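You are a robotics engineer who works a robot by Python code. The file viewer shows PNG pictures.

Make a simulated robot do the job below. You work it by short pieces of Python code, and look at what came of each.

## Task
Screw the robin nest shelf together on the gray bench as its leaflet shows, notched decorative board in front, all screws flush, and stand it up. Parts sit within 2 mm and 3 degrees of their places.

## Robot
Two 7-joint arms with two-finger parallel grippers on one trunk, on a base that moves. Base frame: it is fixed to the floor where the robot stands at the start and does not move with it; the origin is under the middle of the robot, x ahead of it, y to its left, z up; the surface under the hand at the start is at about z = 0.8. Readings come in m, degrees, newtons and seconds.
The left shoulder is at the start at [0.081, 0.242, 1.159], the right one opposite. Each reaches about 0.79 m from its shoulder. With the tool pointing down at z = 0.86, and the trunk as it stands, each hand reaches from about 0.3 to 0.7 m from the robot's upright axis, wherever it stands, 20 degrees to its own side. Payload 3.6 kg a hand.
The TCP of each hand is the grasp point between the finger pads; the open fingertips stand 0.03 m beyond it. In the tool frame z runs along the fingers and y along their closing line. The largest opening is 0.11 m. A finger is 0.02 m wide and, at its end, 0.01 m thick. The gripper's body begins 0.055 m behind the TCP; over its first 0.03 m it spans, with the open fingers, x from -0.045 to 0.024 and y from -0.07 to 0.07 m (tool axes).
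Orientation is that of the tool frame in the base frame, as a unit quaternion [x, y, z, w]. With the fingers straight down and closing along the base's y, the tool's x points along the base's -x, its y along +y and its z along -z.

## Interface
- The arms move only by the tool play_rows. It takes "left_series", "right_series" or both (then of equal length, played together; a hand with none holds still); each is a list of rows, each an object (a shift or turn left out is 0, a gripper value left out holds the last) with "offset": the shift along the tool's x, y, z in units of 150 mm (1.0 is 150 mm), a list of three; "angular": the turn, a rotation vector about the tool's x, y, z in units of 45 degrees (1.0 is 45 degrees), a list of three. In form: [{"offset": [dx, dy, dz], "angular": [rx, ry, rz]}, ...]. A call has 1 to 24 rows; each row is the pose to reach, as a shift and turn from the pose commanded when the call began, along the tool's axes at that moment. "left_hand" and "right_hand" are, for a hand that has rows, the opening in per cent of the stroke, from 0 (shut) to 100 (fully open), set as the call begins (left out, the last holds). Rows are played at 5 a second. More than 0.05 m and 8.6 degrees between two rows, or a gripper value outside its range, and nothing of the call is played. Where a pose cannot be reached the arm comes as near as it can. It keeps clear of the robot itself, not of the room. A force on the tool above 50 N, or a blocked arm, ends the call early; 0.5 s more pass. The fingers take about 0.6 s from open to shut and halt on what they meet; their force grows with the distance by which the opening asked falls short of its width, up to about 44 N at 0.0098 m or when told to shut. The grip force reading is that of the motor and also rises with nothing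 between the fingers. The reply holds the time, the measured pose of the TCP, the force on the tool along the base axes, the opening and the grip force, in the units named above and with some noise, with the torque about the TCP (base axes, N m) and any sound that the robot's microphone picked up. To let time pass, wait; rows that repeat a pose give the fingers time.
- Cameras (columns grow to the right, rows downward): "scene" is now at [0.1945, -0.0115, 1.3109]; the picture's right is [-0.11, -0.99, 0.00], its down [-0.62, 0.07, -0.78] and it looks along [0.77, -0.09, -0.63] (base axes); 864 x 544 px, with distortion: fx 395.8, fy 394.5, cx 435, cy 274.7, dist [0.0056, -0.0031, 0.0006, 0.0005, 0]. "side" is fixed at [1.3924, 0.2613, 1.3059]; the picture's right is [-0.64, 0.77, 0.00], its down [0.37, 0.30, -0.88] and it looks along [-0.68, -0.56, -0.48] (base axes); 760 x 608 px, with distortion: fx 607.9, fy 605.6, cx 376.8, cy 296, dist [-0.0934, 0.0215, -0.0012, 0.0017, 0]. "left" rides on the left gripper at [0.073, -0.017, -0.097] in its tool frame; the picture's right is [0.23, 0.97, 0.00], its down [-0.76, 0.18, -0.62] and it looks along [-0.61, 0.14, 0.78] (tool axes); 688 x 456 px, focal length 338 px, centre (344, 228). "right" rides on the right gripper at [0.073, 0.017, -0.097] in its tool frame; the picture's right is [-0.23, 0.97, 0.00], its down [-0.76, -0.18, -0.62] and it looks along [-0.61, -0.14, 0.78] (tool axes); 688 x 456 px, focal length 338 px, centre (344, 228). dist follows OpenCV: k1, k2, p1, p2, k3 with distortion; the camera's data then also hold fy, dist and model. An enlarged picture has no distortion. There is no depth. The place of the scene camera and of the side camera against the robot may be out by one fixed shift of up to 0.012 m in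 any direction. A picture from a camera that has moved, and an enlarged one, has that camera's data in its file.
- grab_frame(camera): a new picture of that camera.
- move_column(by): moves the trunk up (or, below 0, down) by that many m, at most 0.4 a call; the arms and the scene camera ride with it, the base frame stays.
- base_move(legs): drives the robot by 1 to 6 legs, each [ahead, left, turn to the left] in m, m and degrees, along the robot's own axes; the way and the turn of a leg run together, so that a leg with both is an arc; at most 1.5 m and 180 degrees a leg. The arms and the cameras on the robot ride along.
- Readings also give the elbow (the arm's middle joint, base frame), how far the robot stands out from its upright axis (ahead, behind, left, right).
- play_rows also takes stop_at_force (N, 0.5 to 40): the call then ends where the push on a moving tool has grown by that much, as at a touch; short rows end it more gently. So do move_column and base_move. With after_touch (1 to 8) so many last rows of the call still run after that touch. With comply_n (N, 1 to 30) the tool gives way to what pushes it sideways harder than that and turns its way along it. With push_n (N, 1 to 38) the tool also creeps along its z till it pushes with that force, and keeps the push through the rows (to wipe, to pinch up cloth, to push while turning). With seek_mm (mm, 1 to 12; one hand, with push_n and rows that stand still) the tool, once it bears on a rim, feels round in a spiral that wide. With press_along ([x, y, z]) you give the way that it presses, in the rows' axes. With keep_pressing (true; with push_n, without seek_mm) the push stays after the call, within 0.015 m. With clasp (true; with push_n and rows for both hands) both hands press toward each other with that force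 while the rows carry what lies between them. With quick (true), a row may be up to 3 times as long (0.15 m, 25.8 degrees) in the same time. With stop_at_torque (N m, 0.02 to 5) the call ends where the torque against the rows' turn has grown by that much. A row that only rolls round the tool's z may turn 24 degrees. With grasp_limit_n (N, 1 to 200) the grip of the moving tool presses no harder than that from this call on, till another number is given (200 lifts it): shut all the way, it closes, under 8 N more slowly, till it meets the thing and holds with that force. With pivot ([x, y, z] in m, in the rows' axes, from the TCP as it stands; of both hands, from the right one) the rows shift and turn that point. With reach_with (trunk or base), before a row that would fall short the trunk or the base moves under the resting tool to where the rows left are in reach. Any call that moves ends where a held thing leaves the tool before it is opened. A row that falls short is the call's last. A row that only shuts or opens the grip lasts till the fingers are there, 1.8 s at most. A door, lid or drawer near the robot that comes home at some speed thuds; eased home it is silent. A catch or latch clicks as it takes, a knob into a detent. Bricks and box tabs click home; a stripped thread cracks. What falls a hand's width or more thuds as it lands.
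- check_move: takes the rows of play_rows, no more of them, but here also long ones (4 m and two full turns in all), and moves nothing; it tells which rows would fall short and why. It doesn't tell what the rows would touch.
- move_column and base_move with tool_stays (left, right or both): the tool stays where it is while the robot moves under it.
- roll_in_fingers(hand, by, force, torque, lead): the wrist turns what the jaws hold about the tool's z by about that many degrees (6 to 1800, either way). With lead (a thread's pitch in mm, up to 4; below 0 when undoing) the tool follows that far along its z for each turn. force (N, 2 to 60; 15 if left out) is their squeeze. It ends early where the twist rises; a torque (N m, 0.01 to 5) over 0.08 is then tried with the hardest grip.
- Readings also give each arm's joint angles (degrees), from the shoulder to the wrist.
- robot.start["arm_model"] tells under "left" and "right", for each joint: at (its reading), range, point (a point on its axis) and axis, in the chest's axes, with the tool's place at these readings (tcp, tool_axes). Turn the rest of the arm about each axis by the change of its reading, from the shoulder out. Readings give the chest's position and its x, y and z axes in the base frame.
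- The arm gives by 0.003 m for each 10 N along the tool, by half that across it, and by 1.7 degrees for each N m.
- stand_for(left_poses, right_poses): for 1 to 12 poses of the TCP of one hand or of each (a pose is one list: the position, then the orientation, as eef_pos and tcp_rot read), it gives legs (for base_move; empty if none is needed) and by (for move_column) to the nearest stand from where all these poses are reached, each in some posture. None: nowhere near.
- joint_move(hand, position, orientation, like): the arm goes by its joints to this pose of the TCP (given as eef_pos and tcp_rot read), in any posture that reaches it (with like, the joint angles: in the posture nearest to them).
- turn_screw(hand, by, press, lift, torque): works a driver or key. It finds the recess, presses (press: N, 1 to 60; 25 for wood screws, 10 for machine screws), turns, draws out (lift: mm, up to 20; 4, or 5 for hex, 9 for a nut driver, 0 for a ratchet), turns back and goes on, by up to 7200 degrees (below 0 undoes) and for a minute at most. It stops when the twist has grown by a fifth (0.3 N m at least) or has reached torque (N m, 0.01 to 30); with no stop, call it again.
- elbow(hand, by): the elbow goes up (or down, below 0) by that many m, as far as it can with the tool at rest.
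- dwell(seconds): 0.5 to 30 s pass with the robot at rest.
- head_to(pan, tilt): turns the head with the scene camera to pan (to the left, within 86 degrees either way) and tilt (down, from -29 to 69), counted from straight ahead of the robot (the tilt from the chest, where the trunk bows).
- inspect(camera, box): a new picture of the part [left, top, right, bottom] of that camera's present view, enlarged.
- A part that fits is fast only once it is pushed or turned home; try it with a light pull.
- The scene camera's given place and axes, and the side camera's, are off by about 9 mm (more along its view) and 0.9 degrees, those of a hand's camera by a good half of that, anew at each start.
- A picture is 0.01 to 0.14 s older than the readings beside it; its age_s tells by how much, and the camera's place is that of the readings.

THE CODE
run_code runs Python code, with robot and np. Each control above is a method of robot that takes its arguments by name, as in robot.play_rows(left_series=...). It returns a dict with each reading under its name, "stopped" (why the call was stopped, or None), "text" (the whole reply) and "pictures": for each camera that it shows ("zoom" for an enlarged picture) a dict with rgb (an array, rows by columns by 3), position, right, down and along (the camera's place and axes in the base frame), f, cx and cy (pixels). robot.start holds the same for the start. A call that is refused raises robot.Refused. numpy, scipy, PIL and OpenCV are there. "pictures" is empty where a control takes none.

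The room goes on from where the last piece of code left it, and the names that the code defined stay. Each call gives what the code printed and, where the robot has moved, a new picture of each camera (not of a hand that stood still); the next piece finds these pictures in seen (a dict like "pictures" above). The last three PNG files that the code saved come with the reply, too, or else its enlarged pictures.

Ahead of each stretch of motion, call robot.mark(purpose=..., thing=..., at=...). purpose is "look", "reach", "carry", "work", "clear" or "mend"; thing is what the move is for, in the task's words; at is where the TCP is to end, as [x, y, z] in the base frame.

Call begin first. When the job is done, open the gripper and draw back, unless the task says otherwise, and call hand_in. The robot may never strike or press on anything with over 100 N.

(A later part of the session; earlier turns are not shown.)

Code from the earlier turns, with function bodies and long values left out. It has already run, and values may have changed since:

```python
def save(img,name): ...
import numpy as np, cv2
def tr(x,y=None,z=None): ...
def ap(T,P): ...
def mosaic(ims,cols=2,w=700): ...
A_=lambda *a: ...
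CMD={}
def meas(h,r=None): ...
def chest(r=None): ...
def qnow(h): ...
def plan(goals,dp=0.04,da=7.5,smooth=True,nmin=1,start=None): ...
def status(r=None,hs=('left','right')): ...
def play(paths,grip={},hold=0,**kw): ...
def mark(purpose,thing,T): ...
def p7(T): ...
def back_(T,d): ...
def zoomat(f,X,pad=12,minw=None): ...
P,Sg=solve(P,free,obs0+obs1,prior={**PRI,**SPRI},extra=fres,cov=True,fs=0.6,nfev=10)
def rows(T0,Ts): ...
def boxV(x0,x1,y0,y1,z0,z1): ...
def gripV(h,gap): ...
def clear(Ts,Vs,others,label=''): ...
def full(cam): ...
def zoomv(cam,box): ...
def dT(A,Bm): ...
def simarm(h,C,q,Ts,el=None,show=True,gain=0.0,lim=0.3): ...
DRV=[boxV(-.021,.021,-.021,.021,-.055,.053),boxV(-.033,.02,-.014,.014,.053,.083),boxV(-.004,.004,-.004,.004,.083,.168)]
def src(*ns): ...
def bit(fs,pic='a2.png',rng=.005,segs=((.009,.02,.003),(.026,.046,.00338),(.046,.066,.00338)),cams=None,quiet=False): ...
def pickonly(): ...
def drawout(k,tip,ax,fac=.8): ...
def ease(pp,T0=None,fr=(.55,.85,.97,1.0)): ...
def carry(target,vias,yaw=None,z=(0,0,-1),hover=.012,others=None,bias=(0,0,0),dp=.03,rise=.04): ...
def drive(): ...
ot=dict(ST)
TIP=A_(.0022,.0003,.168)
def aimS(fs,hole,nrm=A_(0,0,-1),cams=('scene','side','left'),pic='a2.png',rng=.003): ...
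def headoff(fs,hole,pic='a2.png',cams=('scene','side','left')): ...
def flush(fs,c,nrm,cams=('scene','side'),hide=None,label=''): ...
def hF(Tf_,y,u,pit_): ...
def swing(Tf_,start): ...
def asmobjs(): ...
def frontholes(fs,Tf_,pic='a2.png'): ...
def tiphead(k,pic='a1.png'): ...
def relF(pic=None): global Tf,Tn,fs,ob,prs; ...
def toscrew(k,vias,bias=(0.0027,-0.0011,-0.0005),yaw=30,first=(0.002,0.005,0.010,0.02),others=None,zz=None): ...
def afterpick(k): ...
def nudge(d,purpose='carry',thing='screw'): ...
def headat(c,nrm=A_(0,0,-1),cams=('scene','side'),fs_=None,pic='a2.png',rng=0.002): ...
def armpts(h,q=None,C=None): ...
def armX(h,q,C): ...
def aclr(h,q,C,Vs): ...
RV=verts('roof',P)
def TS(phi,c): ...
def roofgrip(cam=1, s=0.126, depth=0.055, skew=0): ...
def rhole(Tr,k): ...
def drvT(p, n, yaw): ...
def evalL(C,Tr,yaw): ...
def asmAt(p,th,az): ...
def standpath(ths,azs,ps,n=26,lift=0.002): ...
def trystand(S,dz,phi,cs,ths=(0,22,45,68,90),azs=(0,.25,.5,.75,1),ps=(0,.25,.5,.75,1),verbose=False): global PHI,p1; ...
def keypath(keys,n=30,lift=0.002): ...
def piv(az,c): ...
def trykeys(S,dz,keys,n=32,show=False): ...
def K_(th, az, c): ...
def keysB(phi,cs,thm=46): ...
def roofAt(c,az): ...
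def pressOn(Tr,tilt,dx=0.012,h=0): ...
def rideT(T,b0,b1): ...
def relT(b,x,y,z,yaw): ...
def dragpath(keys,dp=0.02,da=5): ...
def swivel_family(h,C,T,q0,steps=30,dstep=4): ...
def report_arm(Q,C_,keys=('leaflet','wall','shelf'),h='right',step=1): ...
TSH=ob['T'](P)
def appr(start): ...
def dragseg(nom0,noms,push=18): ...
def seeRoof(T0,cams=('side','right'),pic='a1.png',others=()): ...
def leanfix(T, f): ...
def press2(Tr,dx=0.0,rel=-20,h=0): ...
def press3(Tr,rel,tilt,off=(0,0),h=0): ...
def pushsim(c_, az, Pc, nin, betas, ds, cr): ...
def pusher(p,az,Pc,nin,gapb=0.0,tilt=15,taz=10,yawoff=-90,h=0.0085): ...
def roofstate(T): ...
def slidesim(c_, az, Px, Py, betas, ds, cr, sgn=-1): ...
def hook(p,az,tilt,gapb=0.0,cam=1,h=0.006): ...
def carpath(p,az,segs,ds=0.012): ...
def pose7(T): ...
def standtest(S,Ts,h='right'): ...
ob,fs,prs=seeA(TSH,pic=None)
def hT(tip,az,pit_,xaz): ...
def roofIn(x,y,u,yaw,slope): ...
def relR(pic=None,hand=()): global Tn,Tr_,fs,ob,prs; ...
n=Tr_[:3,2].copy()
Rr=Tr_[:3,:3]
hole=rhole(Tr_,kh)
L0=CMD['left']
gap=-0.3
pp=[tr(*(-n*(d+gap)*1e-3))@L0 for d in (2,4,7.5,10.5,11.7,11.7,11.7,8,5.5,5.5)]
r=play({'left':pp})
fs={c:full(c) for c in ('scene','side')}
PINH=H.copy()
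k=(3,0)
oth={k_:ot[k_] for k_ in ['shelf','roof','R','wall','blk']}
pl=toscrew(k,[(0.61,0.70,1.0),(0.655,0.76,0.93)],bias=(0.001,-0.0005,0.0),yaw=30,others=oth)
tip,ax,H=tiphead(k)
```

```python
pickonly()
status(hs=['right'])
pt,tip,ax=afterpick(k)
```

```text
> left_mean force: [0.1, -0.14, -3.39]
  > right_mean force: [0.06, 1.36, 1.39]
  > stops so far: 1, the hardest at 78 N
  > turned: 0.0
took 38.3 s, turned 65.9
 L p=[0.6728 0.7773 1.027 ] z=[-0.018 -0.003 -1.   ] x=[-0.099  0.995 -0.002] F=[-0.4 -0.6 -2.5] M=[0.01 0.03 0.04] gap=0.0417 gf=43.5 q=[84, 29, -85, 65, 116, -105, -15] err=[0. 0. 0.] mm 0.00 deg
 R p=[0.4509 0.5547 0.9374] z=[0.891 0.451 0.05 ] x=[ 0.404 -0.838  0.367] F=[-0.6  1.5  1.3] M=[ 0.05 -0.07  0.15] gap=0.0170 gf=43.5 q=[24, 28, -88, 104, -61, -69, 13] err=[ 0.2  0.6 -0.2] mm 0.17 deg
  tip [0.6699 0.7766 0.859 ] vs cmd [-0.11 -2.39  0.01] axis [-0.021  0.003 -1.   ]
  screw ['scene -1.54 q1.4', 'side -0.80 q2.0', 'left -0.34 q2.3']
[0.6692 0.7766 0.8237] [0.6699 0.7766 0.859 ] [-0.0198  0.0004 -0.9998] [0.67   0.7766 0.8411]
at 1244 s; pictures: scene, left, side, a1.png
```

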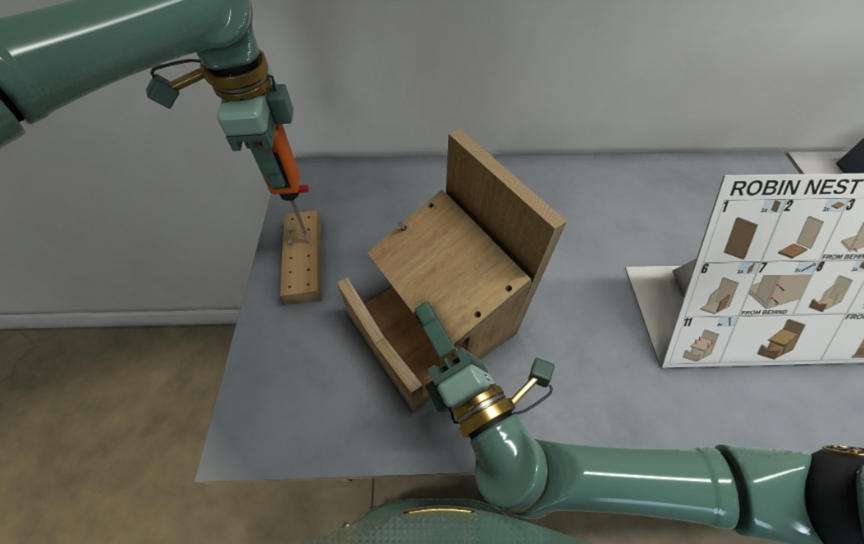

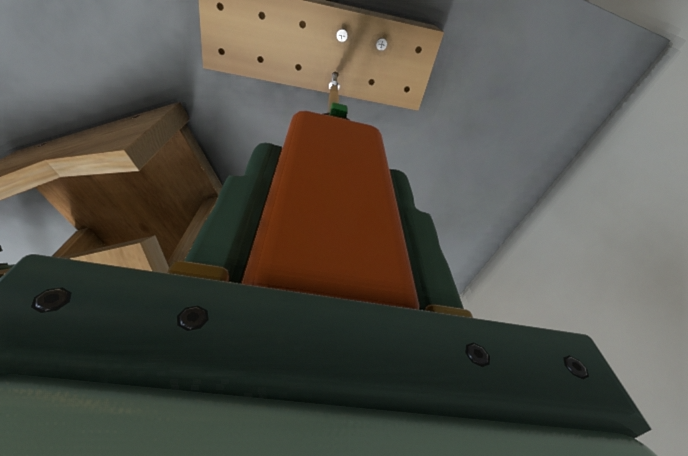

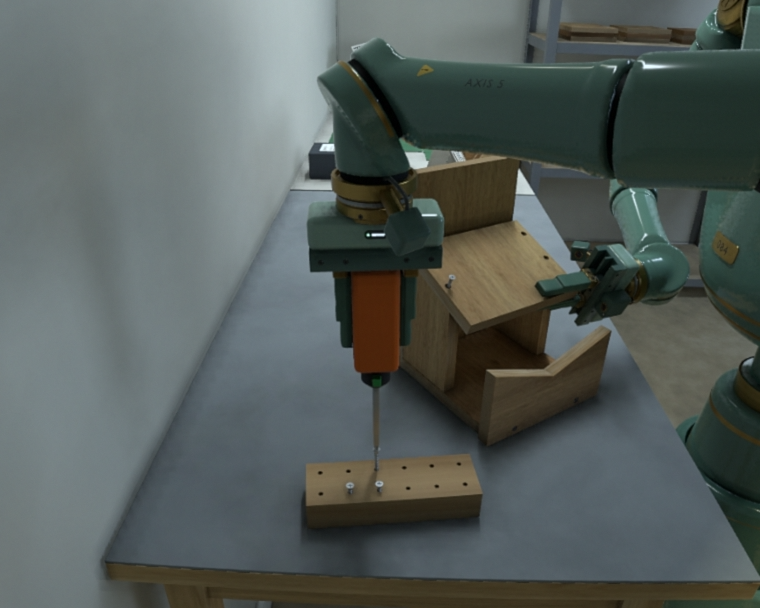

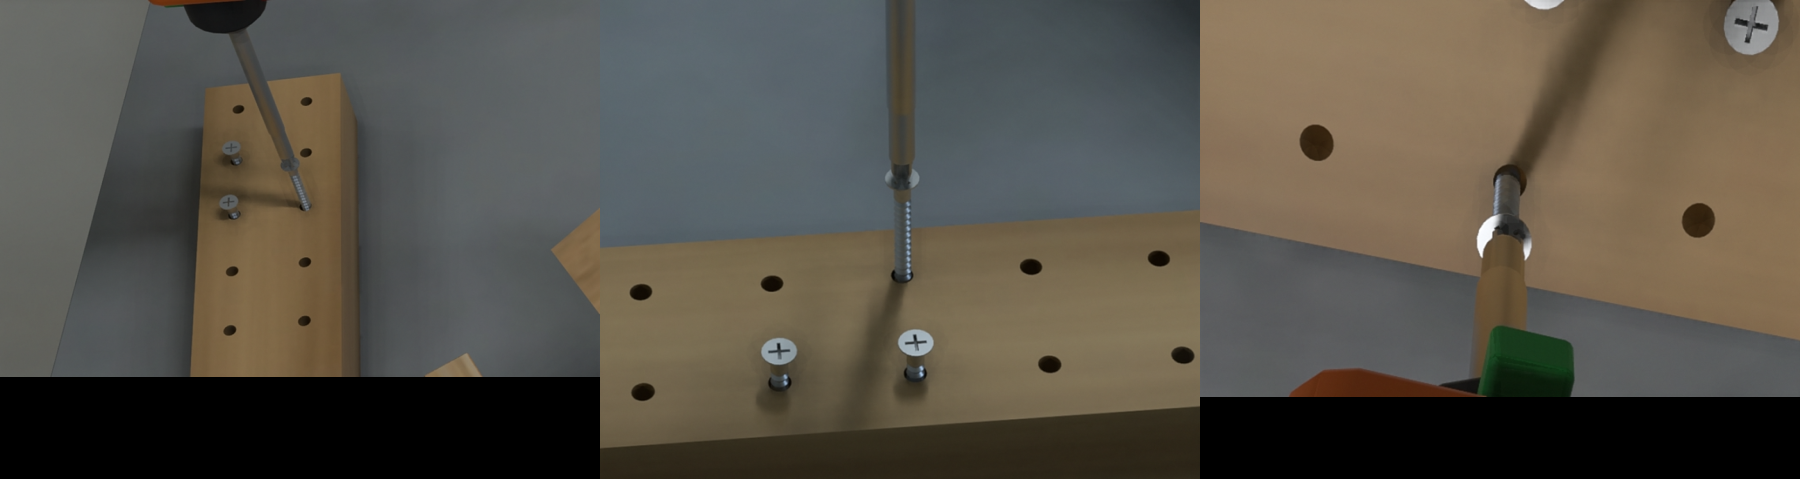

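```python
drawout(k,tip,ax,fac=0.5)
kh=(-1,0.0276); hole=rhole(Tr_,kh); n=Tr_[:3,2].copy(); Rr=Tr_[:3,:3].copy()
ot['pin']=[PINH+boxV(-0.005,0.005,-0.005,0.005,-0.015,0.002)]
oth={k_:ot[k_] for k_ in ['shelf','roof','R','wall','pin']}
pl=carry(hole,[(0.625,0.71,1.0),(0.53,0.59,1.04),tuple(hole+n*0.062+A_(0.008,0.015,0))],yaw=30,z=-n,hover=0.0055,others=oth,bias=(0.0,0.0,0),rise=0.03)
q,out=simarm('left',chest(),qnow('left'),pl)
print([ap(T,TIP).round(3).tolist() for T in pl])
c=robot.check_move(left_series=rows(CMD['left'],pl)); print(c['text'][:600])
fs={c:full(c) for c in ('scene','side','left')}
save(mosaic([zoomat(fs[c],np.array([ap(meas('left'),TIP),ap(meas('left'),TIP+A_(0,0,0.036))]),10)['rgb'] for c in fs],3,600),'a1.png')
```

```text
centre by [0.35 0.01 0.  ]
  > stops so far: 1, the hardest at 78 N
clear screw 19 {'shelf': '16@18', 'roof': '-1@18', 'R': '55@12', 'wall': '260@0', 'pin': '23@9'}
clear  19 {'shelf': '43@18', 'roof': '41@18', 'R': '82@18', 'wall': '198@0', 'pin': '60@8'}
L err 0.000 end [94, 17, -77, 123, 114, -105, -10] min [89, 17, -85, 66, 114, -115, -13] max [99, 37, -75, 125, 131, -105, -10] elbow [0.45 0.86 1.3 ] wrist [0.39 0.58 1.35]
[[0.67, 0.779, 0.901], [0.67, 0.779, 0.918], [0.668, 0.769, 0.945], [0.657, 0.753, 0.966], [0.643, 0.734, 0.984], [0.627, 0.712, 0.999], [0.61, 0.691, 1.01], [0.592, 0.669, 1.021], [0.574, 0.647, 1.029], [0.556, 0.624, 1.035], [0.537, 0.6, 1.039], [0.52, 0.575, 1.041], [0.502, 0.552, 1.041], [0.485, 0.526, 1.041], [0.474, 0.497, 1.039], [0.472, 0.485, 1.028], [0.471, 0.479, 1.023], [0.471, 0.477, 1.02], [0.471, 0.476, 1.02]]
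every row is in reach
at 1246 s; pictures: scene, left, side, a1.png
```

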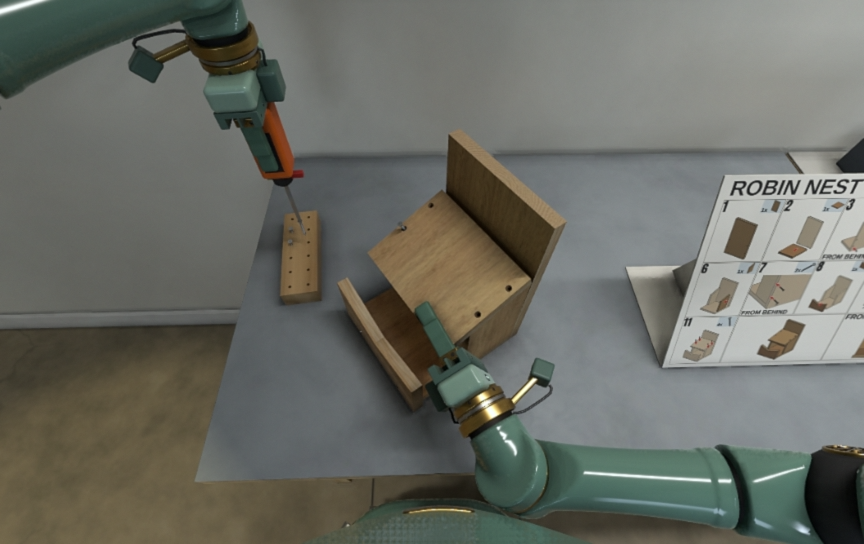

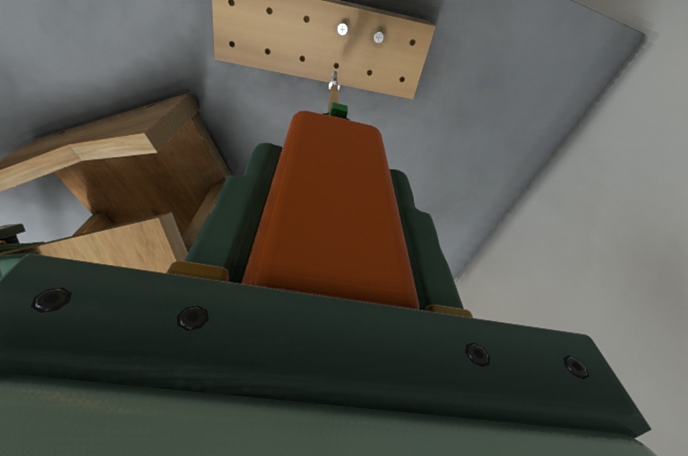

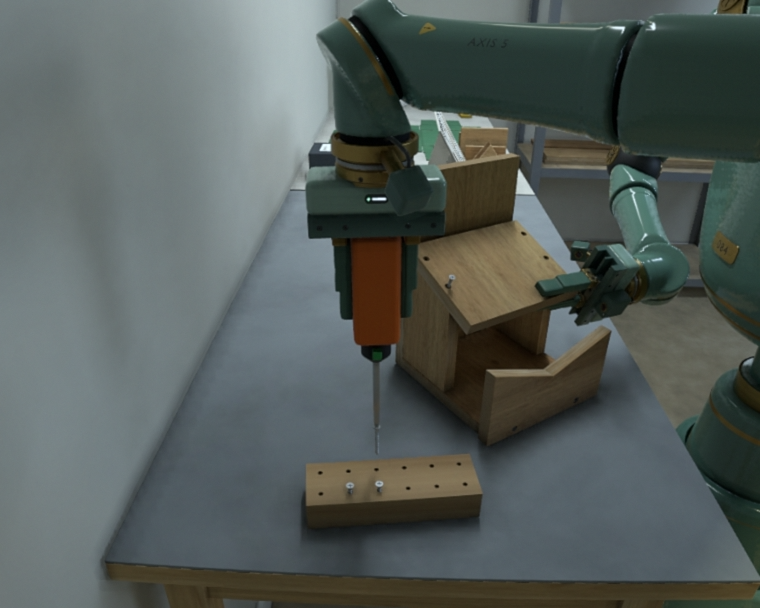

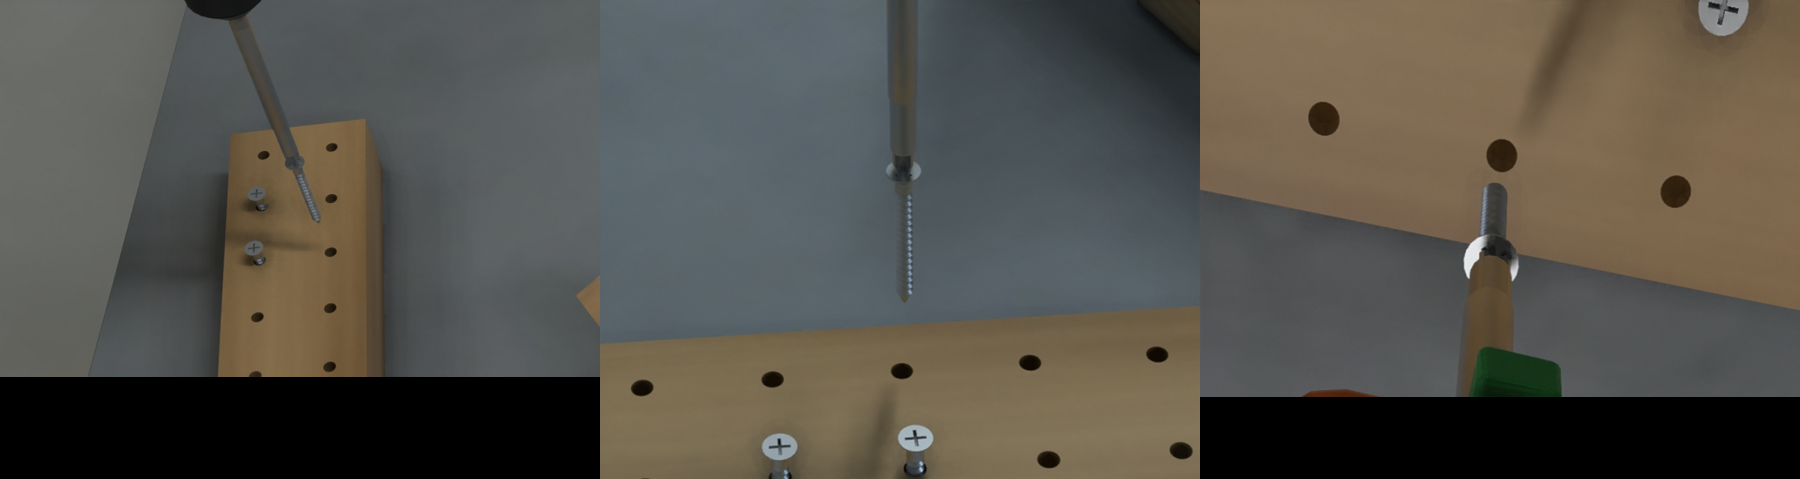

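```python
mark('carry','screw',pl[-1])
play({'left':pl})
status()
E=relR()
hole=rhole(Tr_,kh)
fs={c:full(c) for c in ('scene','side')}
pt,O_,H,ax=aimS(fs,hole,nrm=-n,cams=('scene','side'))
print('pt-hole (roof frame)',(Rr.T@(pt-O_)*1e3).round(2),'axis',(Rr.T@ax).round(3))
```

```text
> stops so far: 1, the hardest at 78 N
 L p=[0.4339 0.5265 1.1735] z=[ 0.213 -0.307 -0.928] x=[0.861 0.508 0.029] F=[-0.3  0.1 -3.4] M=[ 0.05 -0.02  0.  ] gap=0.0417 gf=44.0 q=[95, 17, -78, 124, 113, -105, -10] err=[ 0.6 -0.  -2.1] mm 0.24 deg
 R p=[0.4508 0.5546 0.9374] z=[0.891 0.451 0.05 ] x=[ 0.404 -0.838  0.367] F=[-0.4  1.4  1.9] M=[-0.01  0.03  0.13] gap=0.0170 gf=44.1 q=[24, 28, -88, 104, -61, -69, 13] err=[ 0.2  0.5 -0.2] mm 0.17 deg
sc:497/0.17 sc:364/0.14 sc:579/0.21 sc:157/0.19 sc:415/0.22 sc:403/0.23 si:666/0.31 si:725/0.23 si:767/0.43 si:662/0.41 si:515/0.25 si:566/0.40
  shot252_scene [ 0.8  1.1  0.   2.5  0.8 -1.6] +- [0.2 0.2 0.1 0.3 0.3 0.2]
  back_183 [ 1.07 -1.57  0.17 -0.45 -0.98 -1.54] +- [0.02 0.06 0.05 0.18 0.15 0.14]
  roof_171 [ 3.76 -7.04 -4.62 -3.79 -3.15 -2.81] +- [0.02 0.06 0.04 0.29 0.32 0.24]
shelf dp [ 1.22 -1.63  0.17] mm, dr [-0.03 -0.06 -0.09] deg 
 roof err dp [-0.1   0.43  0.48] mm, dr [-0.13 -0.01 -0.03] deg 
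 holes-pilots {(-1, 0.0276): [-0.64, 0.5, 0.43], (-1, 0.0776): [-0.46, 0.43, 0.39], (1, 0.0276): [0.32, 0.42, 0.47], (1, 0.0776): [0.34, 0.37, 0.4]}
  tip [0.4686 0.4735 1.0179] vs cmd [-1.99 -2.54 -1.81] axis [ 0.212 -0.327 -0.921]
  head ['sc 3.2', 'si 3.0'] [-0.01  0.01 -0.01 -0.  ] vs shaft [0.16 0.51 0.01] 
  hole ['sc 2.2', 'si 3.1'] [-0.03  0.04 -0.05 -0.01 -0.01] vs model [-0.33 -0.13 -0.01]
pt-hole (roof frame) [-2.64 -0.57  3.87] axis [ 0.001 -0.013 -1.   ]
at 1250 s; pictures: scene, left, side, a2.png
```

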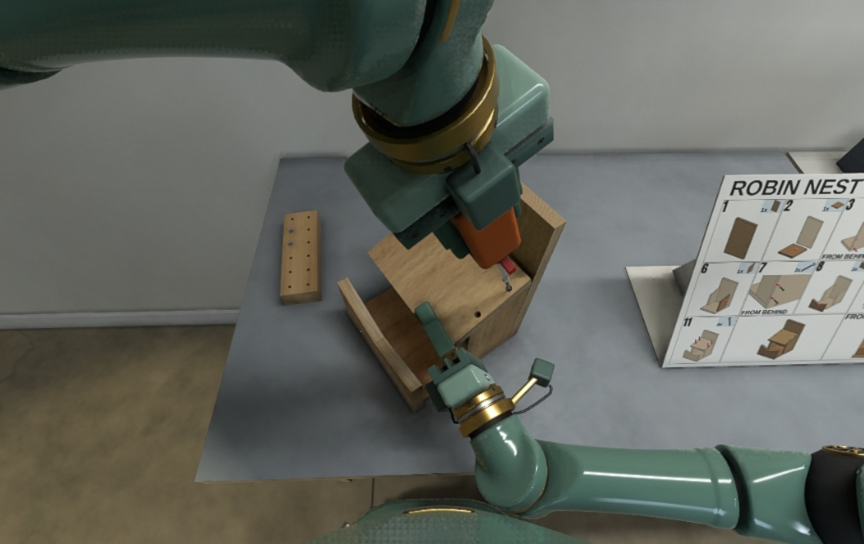

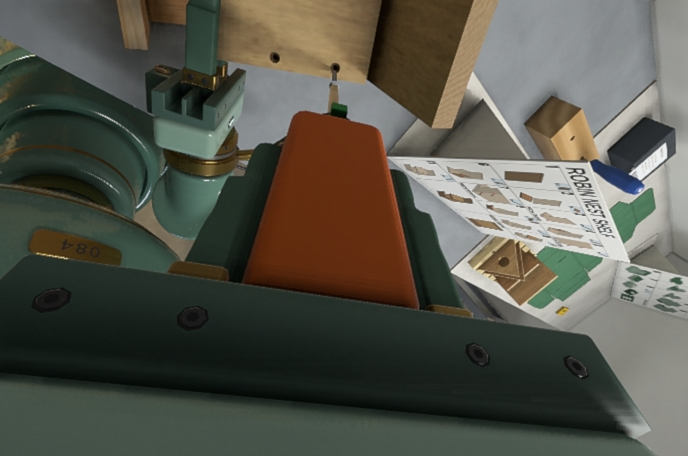

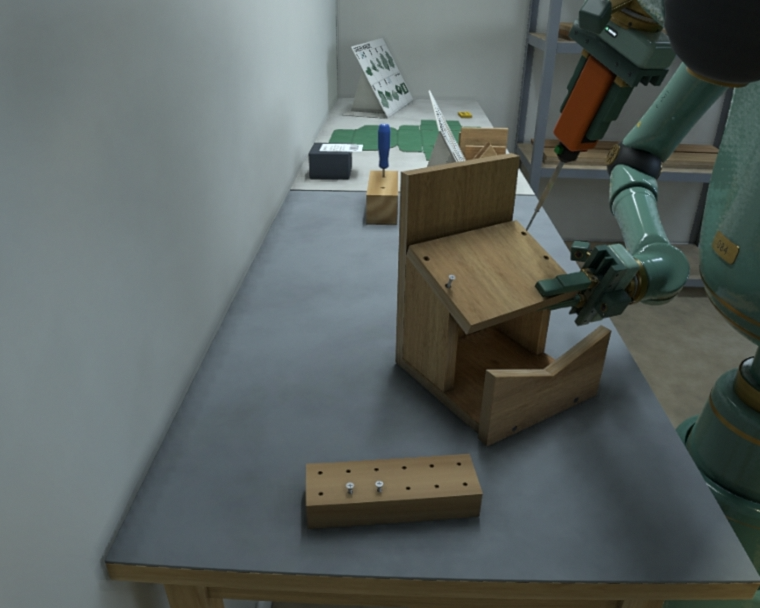

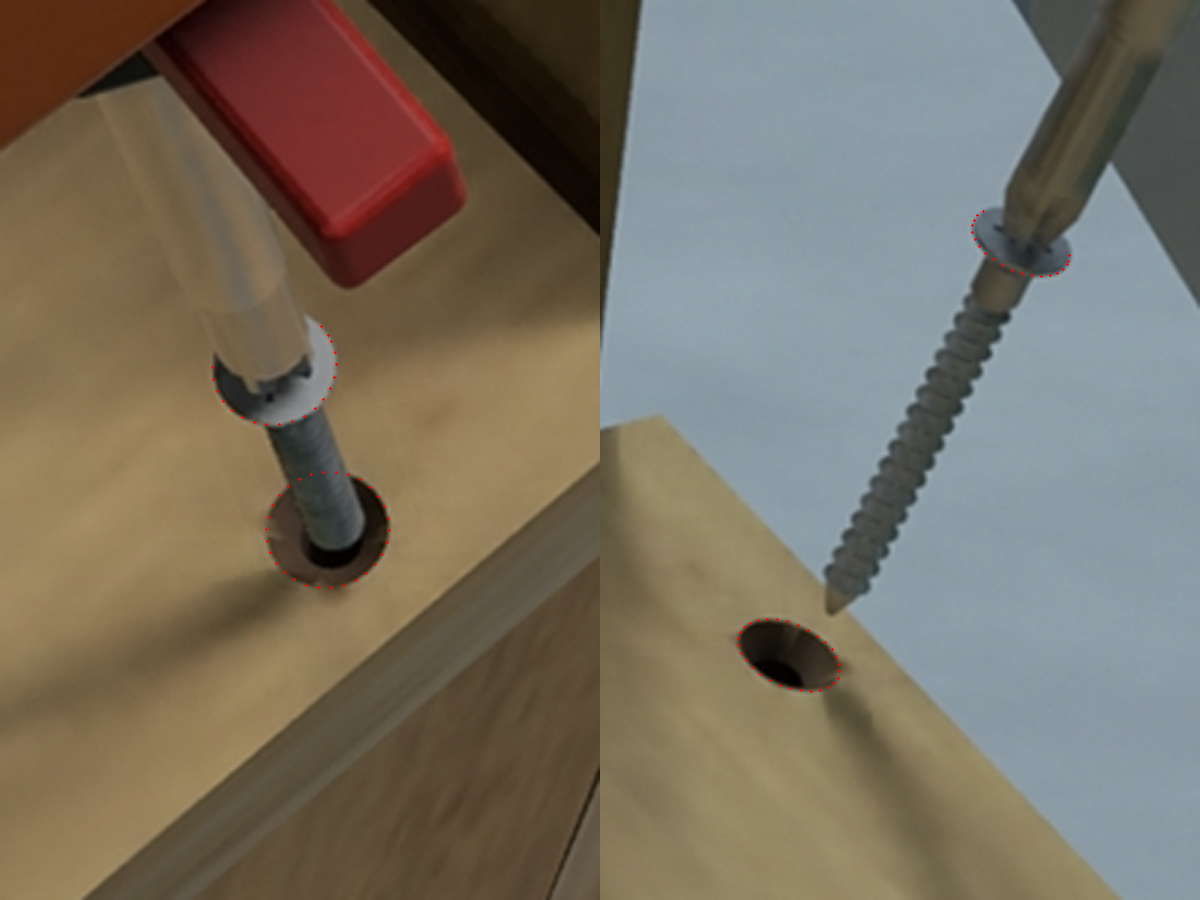

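```python
nudge(Rr@A_(0.0024,0.0003,0.0008))
fs={c:full(c) for c in ('scene','side')}
pt,O_,H,ax=aimS(fs,hole,nrm=-n,cams=('scene','side'))
print('pt-hole (roof frame)',(Rr.T@(pt-O_)*1e3).round(2),'axis',(Rr.T@ax).round(3))
```

```text
> stops so far: 1, the hardest at 78 N
  tip [0.4697 0.4744 1.0192] vs cmd [-2.48 -3.43 -1.13] axis [ 0.203 -0.353 -0.915]
  head ['sc 3.3', 'si 2.8'] [ 0.01 -0.01  0.02  0.01] vs shaft [ 0.66  1.38 -0.83] 
  hole ['sc 2.5', 'si 2.9'] [-0.03  0.03 -0.04 -0.01 -0.01] vs model [-0.28 -0.16  0.  ]
pt-hole (roof frame) [-0.74 -0.54  4.53] axis [-0.013 -0.024 -1.   ]
at 1251 s; pictures: scene, side, a2.png
```

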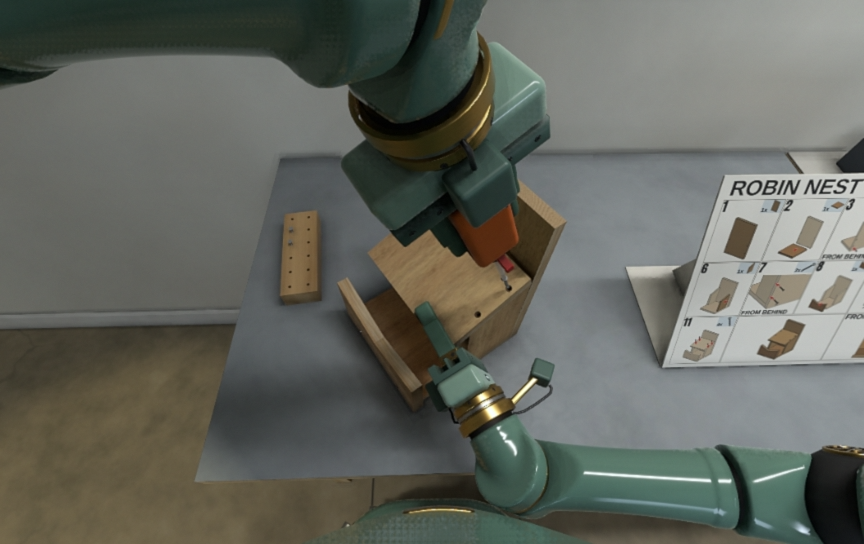

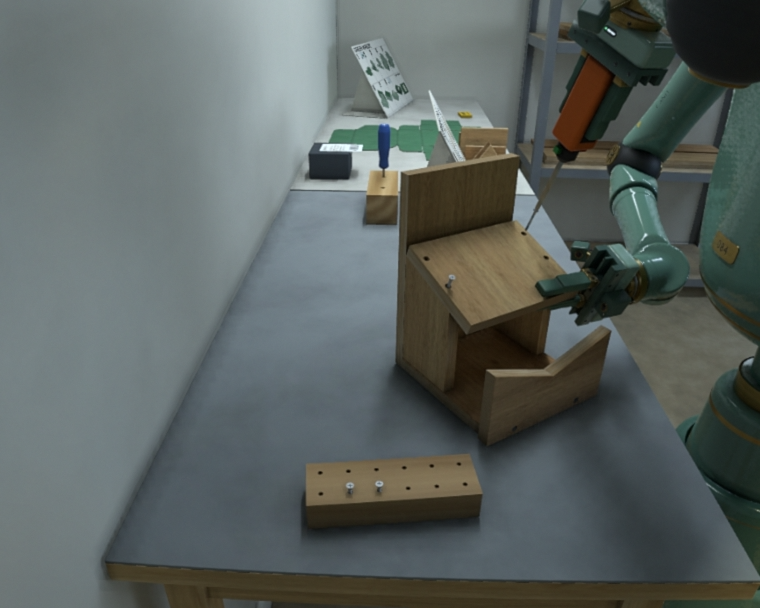

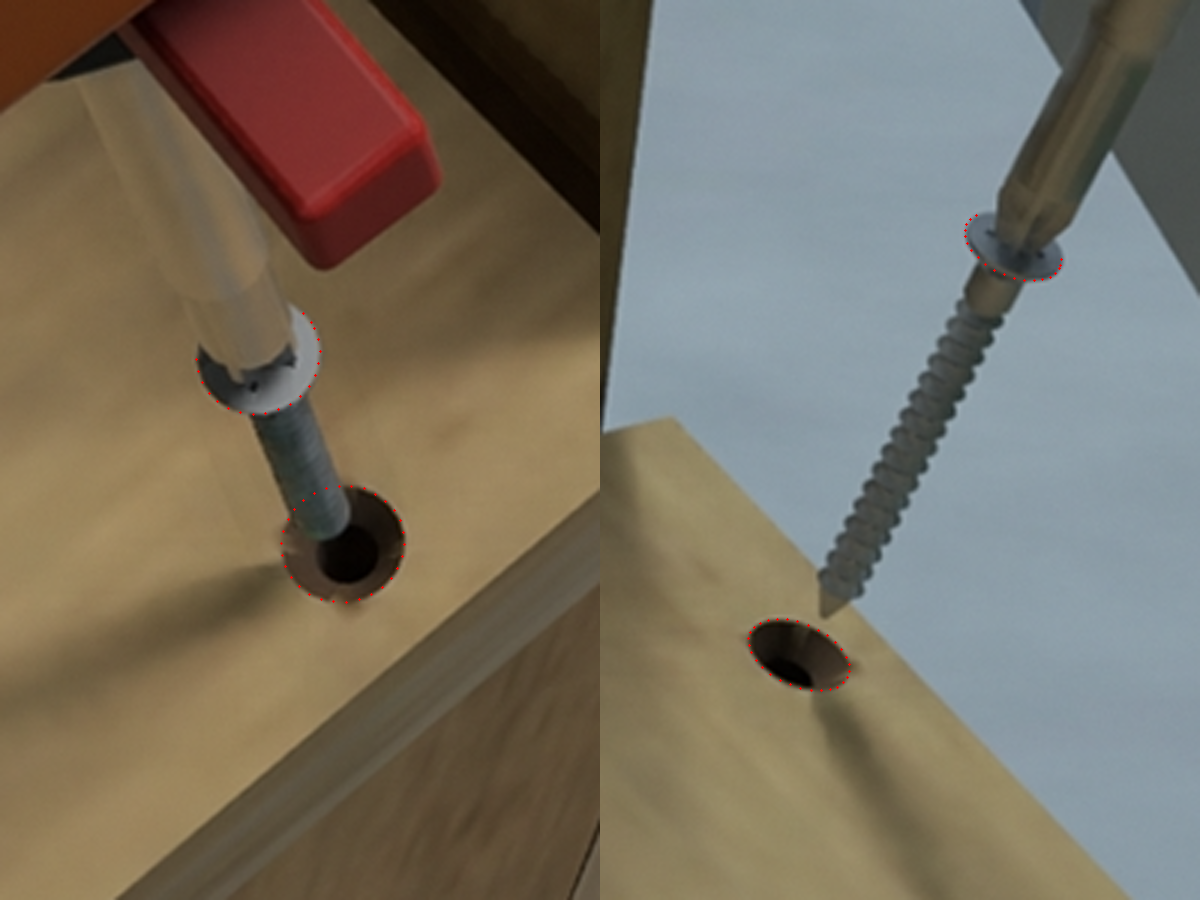

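```python
drive()
E=relR()
fs={c:full(c) for c in ('scene','side')}
ims=flush(fs,rhole(Tr_,kh),-n,label='near rear')
save(np.hstack(ims),'a1.png')
```

```text
STOPPED: the driver has come to a stand: the screw is home, or wants a harder push
  > stops so far: 1, the hardest at 78 N
  > turned: 0.0
took 33.69999999999982
 L p=[0.447  0.5158 1.1367] z=[ 0.206 -0.314 -0.927] x=[0.851 0.524 0.011] F=[-0.2  0.7 -4.4] M=[-0.01  0.03  0.  ] gap=0.0417 gf=44.3 q=[90, 16, -81, 121, 106, -102, -13] err=[ 12.  -12.6 -39.5] mm 1.37 deg
 R p=[0.451  0.5543 0.9386] z=[0.89  0.453 0.049] x=[ 0.406 -0.837  0.366] F=[ 1.4 -0.5 -0.3] M=[-0.08  0.09  0.14] gap=0.0170 gf=44.1 q=[24, 28, -88, 105, -61, -69, 13] err=[0.3 0.1 1. ] mm 0.15 deg
sc:519/0.22 sc:376/0.18 sc:595/0.25 sc:167/0.23 sc:454/0.34 sc:420/0.27 si:639/0.25 si:710/0.20 si:752/0.45 si:639/0.33 si:499/0.24 si:560/0.41
  shot253_scene [ 0.2  1.3 -0.1  3.1  1.7 -2.3] +- [0.2 0.2 0.1 0.3 0.3 0.2]
  back_184 [ 1.43 -2.31  0.4  -1.35 -1.81 -6.61] +- [0.02 0.06 0.05 0.15 0.14 0.14]
  roof_171 [ 4.54 -6.74 -4.86 -4.34  0.14  1.22] +- [0.02 0.06 0.04 0.29 0.32 0.23]
shelf dp [ 1.74 -2.47  0.38] mm, dr [-0.08 -0.1  -0.38] deg 
 roof err dp [1.11 1.15 0.19] mm, dr [ 0.02 -0.03  0.52] deg 
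 holes-pilots {(-1, 0.0276): [0.31, 0.41, 0.18], (-1, 0.0776): [0.0, 0.35, 0.27], (1, 0.0276): [1.26, 1.95, 0.29], (1, 0.0776): [0.8, 1.9, 0.35]}
near rear ['sc 1.6', 'si 1.4'] [-0.03  0.03 -0.04 -0.01] off [ 0.14 -0.16  0.14] proud 0.05
at 1285 s; pictures: scene, left, side, a1.png
```

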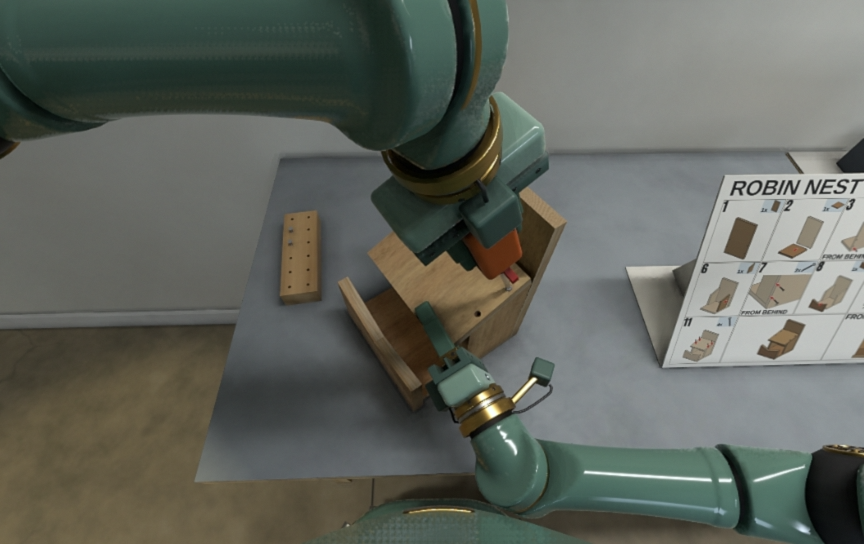

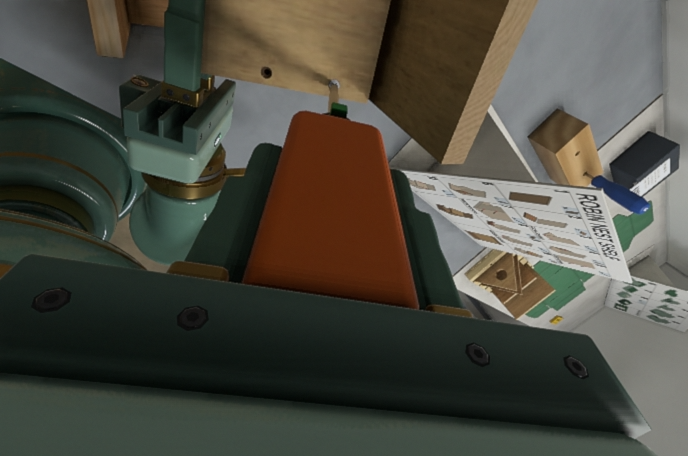

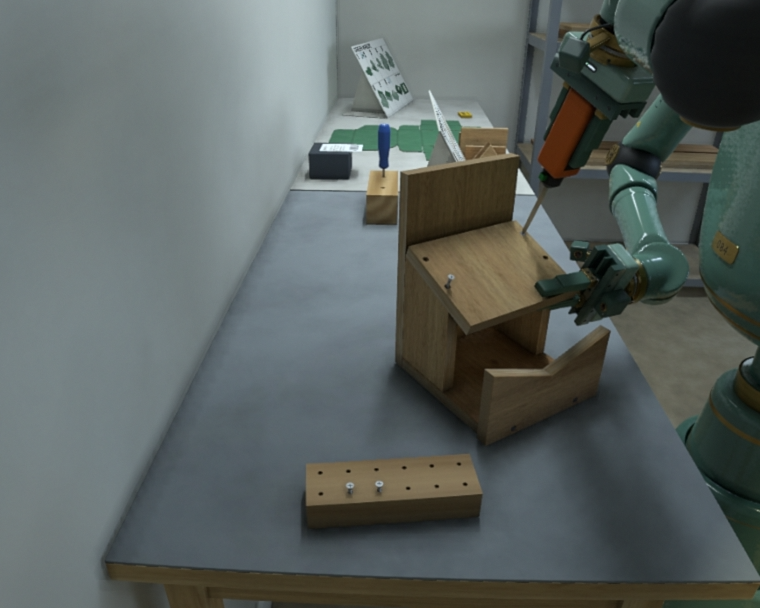

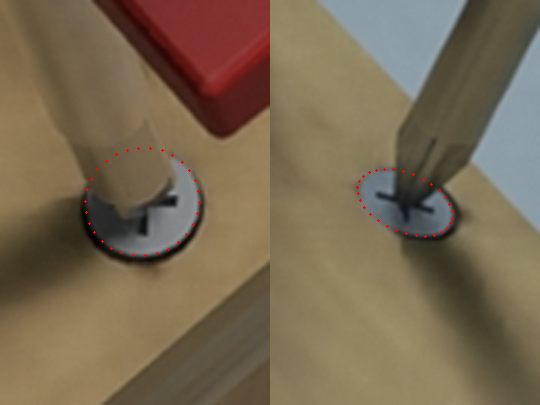

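```python
f2=full('side')
hp=rhole(Tr_,(1,0.0776))
a=zoomat(f2,np.array([hp,hp+n*0.02]),8)
b=zoomat(f2,np.array([ap(Tr_,A_(0.0927,0.0,0)),ap(Tr_,A_(0.0927,0.02,0.017))]),8)
c=zoomv('right',[230,0,430,250])
save(mosaic([a['rgb'],b['rgb'],c['rgb']],3,640),'a1.png')
Hp=headat(hp+n*0.016,nrm=-n,cams=('side',),rng=0.003) if False else None
for i in range(2): E=relR()
```

```text
sc:513/0.22 sc:381/0.19 sc:589/0.26 sc:175/0.24 sc:461/0.36 sc:415/0.29 si:635/0.25 si:711/0.20 si:751/0.45 si:637/0.33 si:496/0.24 si:561/0.41
  shot253_scene [ 0.2  1.3 -0.   3.1  1.7 -2.3] +- [0.2 0.2 0.1 0.3 0.3 0.2]
  back_185 [ 1.43 -2.31  0.4  -1.35 -1.87 -6.59] +- [0.02 0.06 0.05 0.15 0.14 0.14]
  roof_171 [ 4.54 -6.74 -4.86 -4.35  0.14  1.2 ] +- [0.02 0.06 0.04 0.29 0.32 0.24]
shelf dp [ 1.74 -2.47  0.38] mm, dr [-0.08 -0.11 -0.38] deg 
 roof err dp [1.11 1.15 0.19] mm, dr [ 0.03 -0.03  0.52] deg 
 holes-pilots {(-1, 0.0276): [0.31, 0.42, 0.18], (-1, 0.0776): [0.01, 0.35, 0.27], (1, 0.0276): [1.26, 1.94, 0.28], (1, 0.0776): [0.8, 1.9, 0.34]}
sc:517/0.23 sc:376/0.19 sc:591/0.25 sc:175/0.25 sc:457/0.35 sc:419/0.30 si:637/0.25 si:711/0.20 si:751/0.45 si:639/0.33 si:497/0.23 si:561/0.40
  shot253_scene [ 0.2  1.3 -0.   3.1  1.7 -2.3] +- [0.2 0.2 0.1 0.3 0.3 0.2]
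  back_186 [ 1.43 -2.31  0.4  -1.34 -1.87 -6.59] +- [0.02 0.06 0.05 0.15 0.14 0.14]
  roof_171 [ 4.54 -6.74 -4.86 -4.35  0.14  1.2 ] +- [0.02 0.06 0.04 0.29 0.32 0.24]
shelf dp [ 1.74 -2.47  0.38] mm, dr [-0.08 -0.11 -0.38] deg 
 roof err dp [1.11 1.15 0.19] mm, dr [ 0.02 -0.03  0.52] deg 
 holes-pilots {(-1, 0.0276): [0.31, 0.41, 0.18], (-1, 0.0776): [0.01, 0.35, 0.27], (1, 0.0276): [1.26, 1.94, 0.28], (1, 0.0776): [0.8, 1.9, 0.34]}
at 1285 s; pictures: a1.png
```

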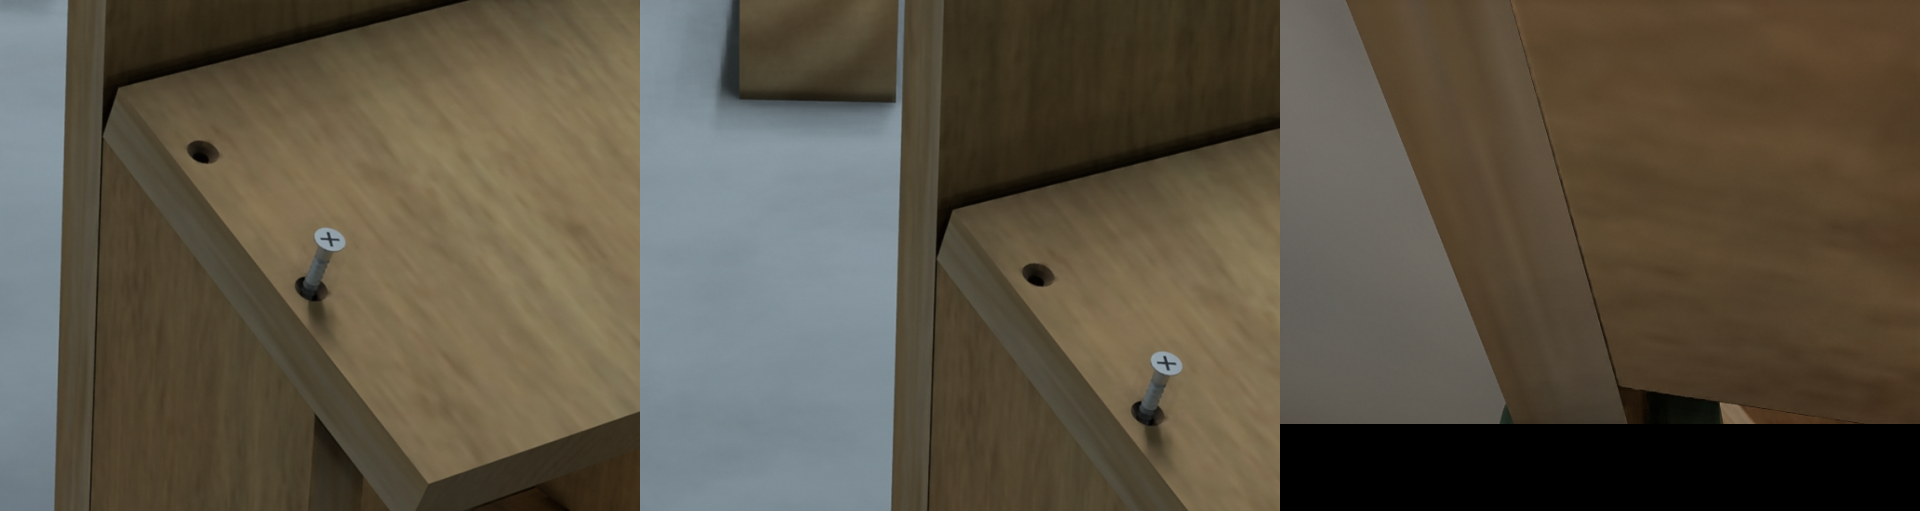

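```python
n=Tr_[:3,2].copy(); Rr=Tr_[:3,:3].copy()
kp=(1,0.0776)
Tn=ob['T'](P); print(dT(Tn,TSH))
src('relR')
hp=rhole(Tr_,kp)
pinest=hp+Rr@A_(-0.0006,-0.0015,0.0163)
L0=CMD['left']
g=drvT(pinest+n*0.0055,n,30)
mid=drvT((ap(L0,TIP)+pinest)/2+n*0.035,n,30)
pre=[back_(L0,h) for h in (0.003,0.008,0.016)]
pl=pre+ease(plan({'left':[back_(L0,0.03),mid,back_(g,0.02),g]},dp=0.035,start={'left':pre[-1]})['left'])
ot['roof']=[ap(Tr_,RV)]; ot['pin']=[pinest+boxV(-0.005,0.005,-0.005,0.005,-0.015,0.002)]
clear(pl[3:],gripV('left',0.042)+DRV,{k_:ot[k_] for k_ in ['shelf','roof','R','pin']})
simarm('left',chest(),qnow('left'),pl)
print([(Rr.T@(ap(T,TIP)-pinest)*1e3).round(0).tolist() for T in pl])
```

```text
dp [ 1.74 -2.47  0.38] mm, dr [-0.08 -0.11 -0.38] deg
relR (pic=None, hand=()) | seeA TSH oR L1 pic, hand ('free', 'pic', 'hand') (4) un3 =>ob =>fs =>prs | ob 'T' [] P (1) =>Tn oR 'T' [] P (1) =>Tr_ inv Tn RELR @ (1) Tr_ @ =>E | RH_ k_ bmap0 for =>k_, k_ ap inv Tn RELR @ (1) ap Tr_ A_ k_ 0 [] 0.0837 * k_ 1 [] 0 (3) (2) (2) ap inv RELR (1) PILR k_ [] (2) - 1000 * map_add2 << END =>hs =>k_ | print 'shelf' dT Tn TSH (2) '\n roof err' dT E np .eye 4 (1) (2) '\n holes-pilots' hs .items (0) k_ v bmap0 for un2 =>k_, v k_, v .round 2 (1) .tolist (0) map_add2 << END =>v =>k_ (6) ; | E RET  

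clear  9 {'shelf': '38@8', 'roof': '22@8', 'R': '73@2', 'pin': '1@8'}
L err 0.000 end [82, 38, -70, 113, 111, -101, -46] min [82, 17, -80, 113, 106, -103, -46] max [93, 39, -70, 123, 115, -101, -12] elbow [0.4  0.97 1.24] wrist [0.51 0.71 1.32]
[[-164.0, -50.0, -14.0], [-164.0, -50.0, -9.0], [-164.0, -50.0, -1.0], [-146.0, -41.0, 18.0], [-113.0, -33.0, 23.0], [-79.0, -24.0, 27.0], [-46.0, -13.0, 30.0], [-13.0, -3.0, 30.0], [-6.0, -1.0, 16.0], [-2.0, -0.0, 9.0], [-0.0, -0.0, 6.0], [-0.0, 0.0, 5.0]]
at 1285 s; pictures: none, as the robot has not moved
```

```python
mark('reach','screw',pl[-1])
play({'left':pl})
status()
E=relR()
hp=rhole(Tr_,kp)
fs={c:full(c) for c in ('scene','side')}
Hp=headat(hp+Rr@A_(-0.0004,-0.001,0.0163),nrm=-n,fs_=fs,rng=0.003)
tip,ax,vs=bit(fs,None,quiet=True)
print('pin-hole',(Rr.T@(Hp-hp)*1e3).round(2),'tip-pin',(Rr.T@(tip-Hp)*1e3).round(2))
f=full('left')
save(mosaic([zoomat(fs[c],np.array([hp,hp+n*0.025]),6)['rgb'] for c in fs]+[zoomat(f,np.array([hp,hp+n*0.025]),6)['rgb']],3,640),'a1.png')
```

```text
> stops so far: 1, the hardest at 78 N
 L p=[0.5508 0.6537 1.1393] z=[ 0.207 -0.305 -0.93 ] x=[0.859 0.512 0.023] F=[-0.6  0.2 -2.7] M=[ 0.02 -0.    0.02] gap=0.0417 gf=43.6 q=[82, 38, -70, 114, 111, -102, -45] err=[-0.3  1.1 -0. ] mm 0.28 deg
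 R p=[0.4508 0.5543 0.9385] z=[0.89  0.453 0.049] x=[ 0.406 -0.837  0.366] F=[0.8 0.2 2. ] M=[ 0.13 -0.13  0.3 ] gap=0.0170 gf=44.3 q=[24, 28, -89, 104, -61, -69, 13] err=[0.1 0.1 0.9] mm 0.15 deg
sc:601/0.23 sc:506/0.20 sc:603/0.24 sc:279/0.30 sc:456/0.33 sc:426/0.27 si:629/0.28 si:661/0.21 si:760/0.42 si:635/0.33 si:495/0.26 si:567/0.37
  shot255_scene [ 0.6  0.7 -0.1  1.9  1.  -1.6] +- [0.2 0.2 0.1 0.3 0.3 0.2]
  back_187 [ 1.38 -2.3   0.41 -1.49 -1.88 -6.61] +- [0.02 0.06 0.05 0.15 0.14 0.14]
  roof_171 [ 4.45 -6.8  -4.9  -4.45  0.27  0.43] +- [0.02 0.06 0.04 0.29 0.31 0.23]
shelf dp [ 1.69 -2.48  0.39] mm, dr [-0.09 -0.11 -0.38] deg 
 roof err dp [0.99 1.13 0.13] mm, dr [ 0.03 -0.01  0.49] deg 
 holes-pilots {(-1, 0.0276): [0.21, 0.46, 0.15], (-1, 0.0776): [-0.06, 0.39, 0.25], (1, 0.0276): [1.16, 1.87, 0.19], (1, 0.0776): [0.74, 1.83, 0.26]}
head ['sc 1.8', 'si 2.9'] [ 0.02 -0.03  0.03 -0.02  0.11] [ 0.06 -0.57 -0.18]
  tip [0.5844 0.6028 0.9828] vs cmd [-3.67  0.83 -0.66] axis [ 0.213 -0.308 -0.927]
pin-hole [-0.67 -1.4  15.94] tip-pin [-2.39  2.75  6.34]
at 1288 s; pictures: scene, left, side, a2.png, a1.png
```

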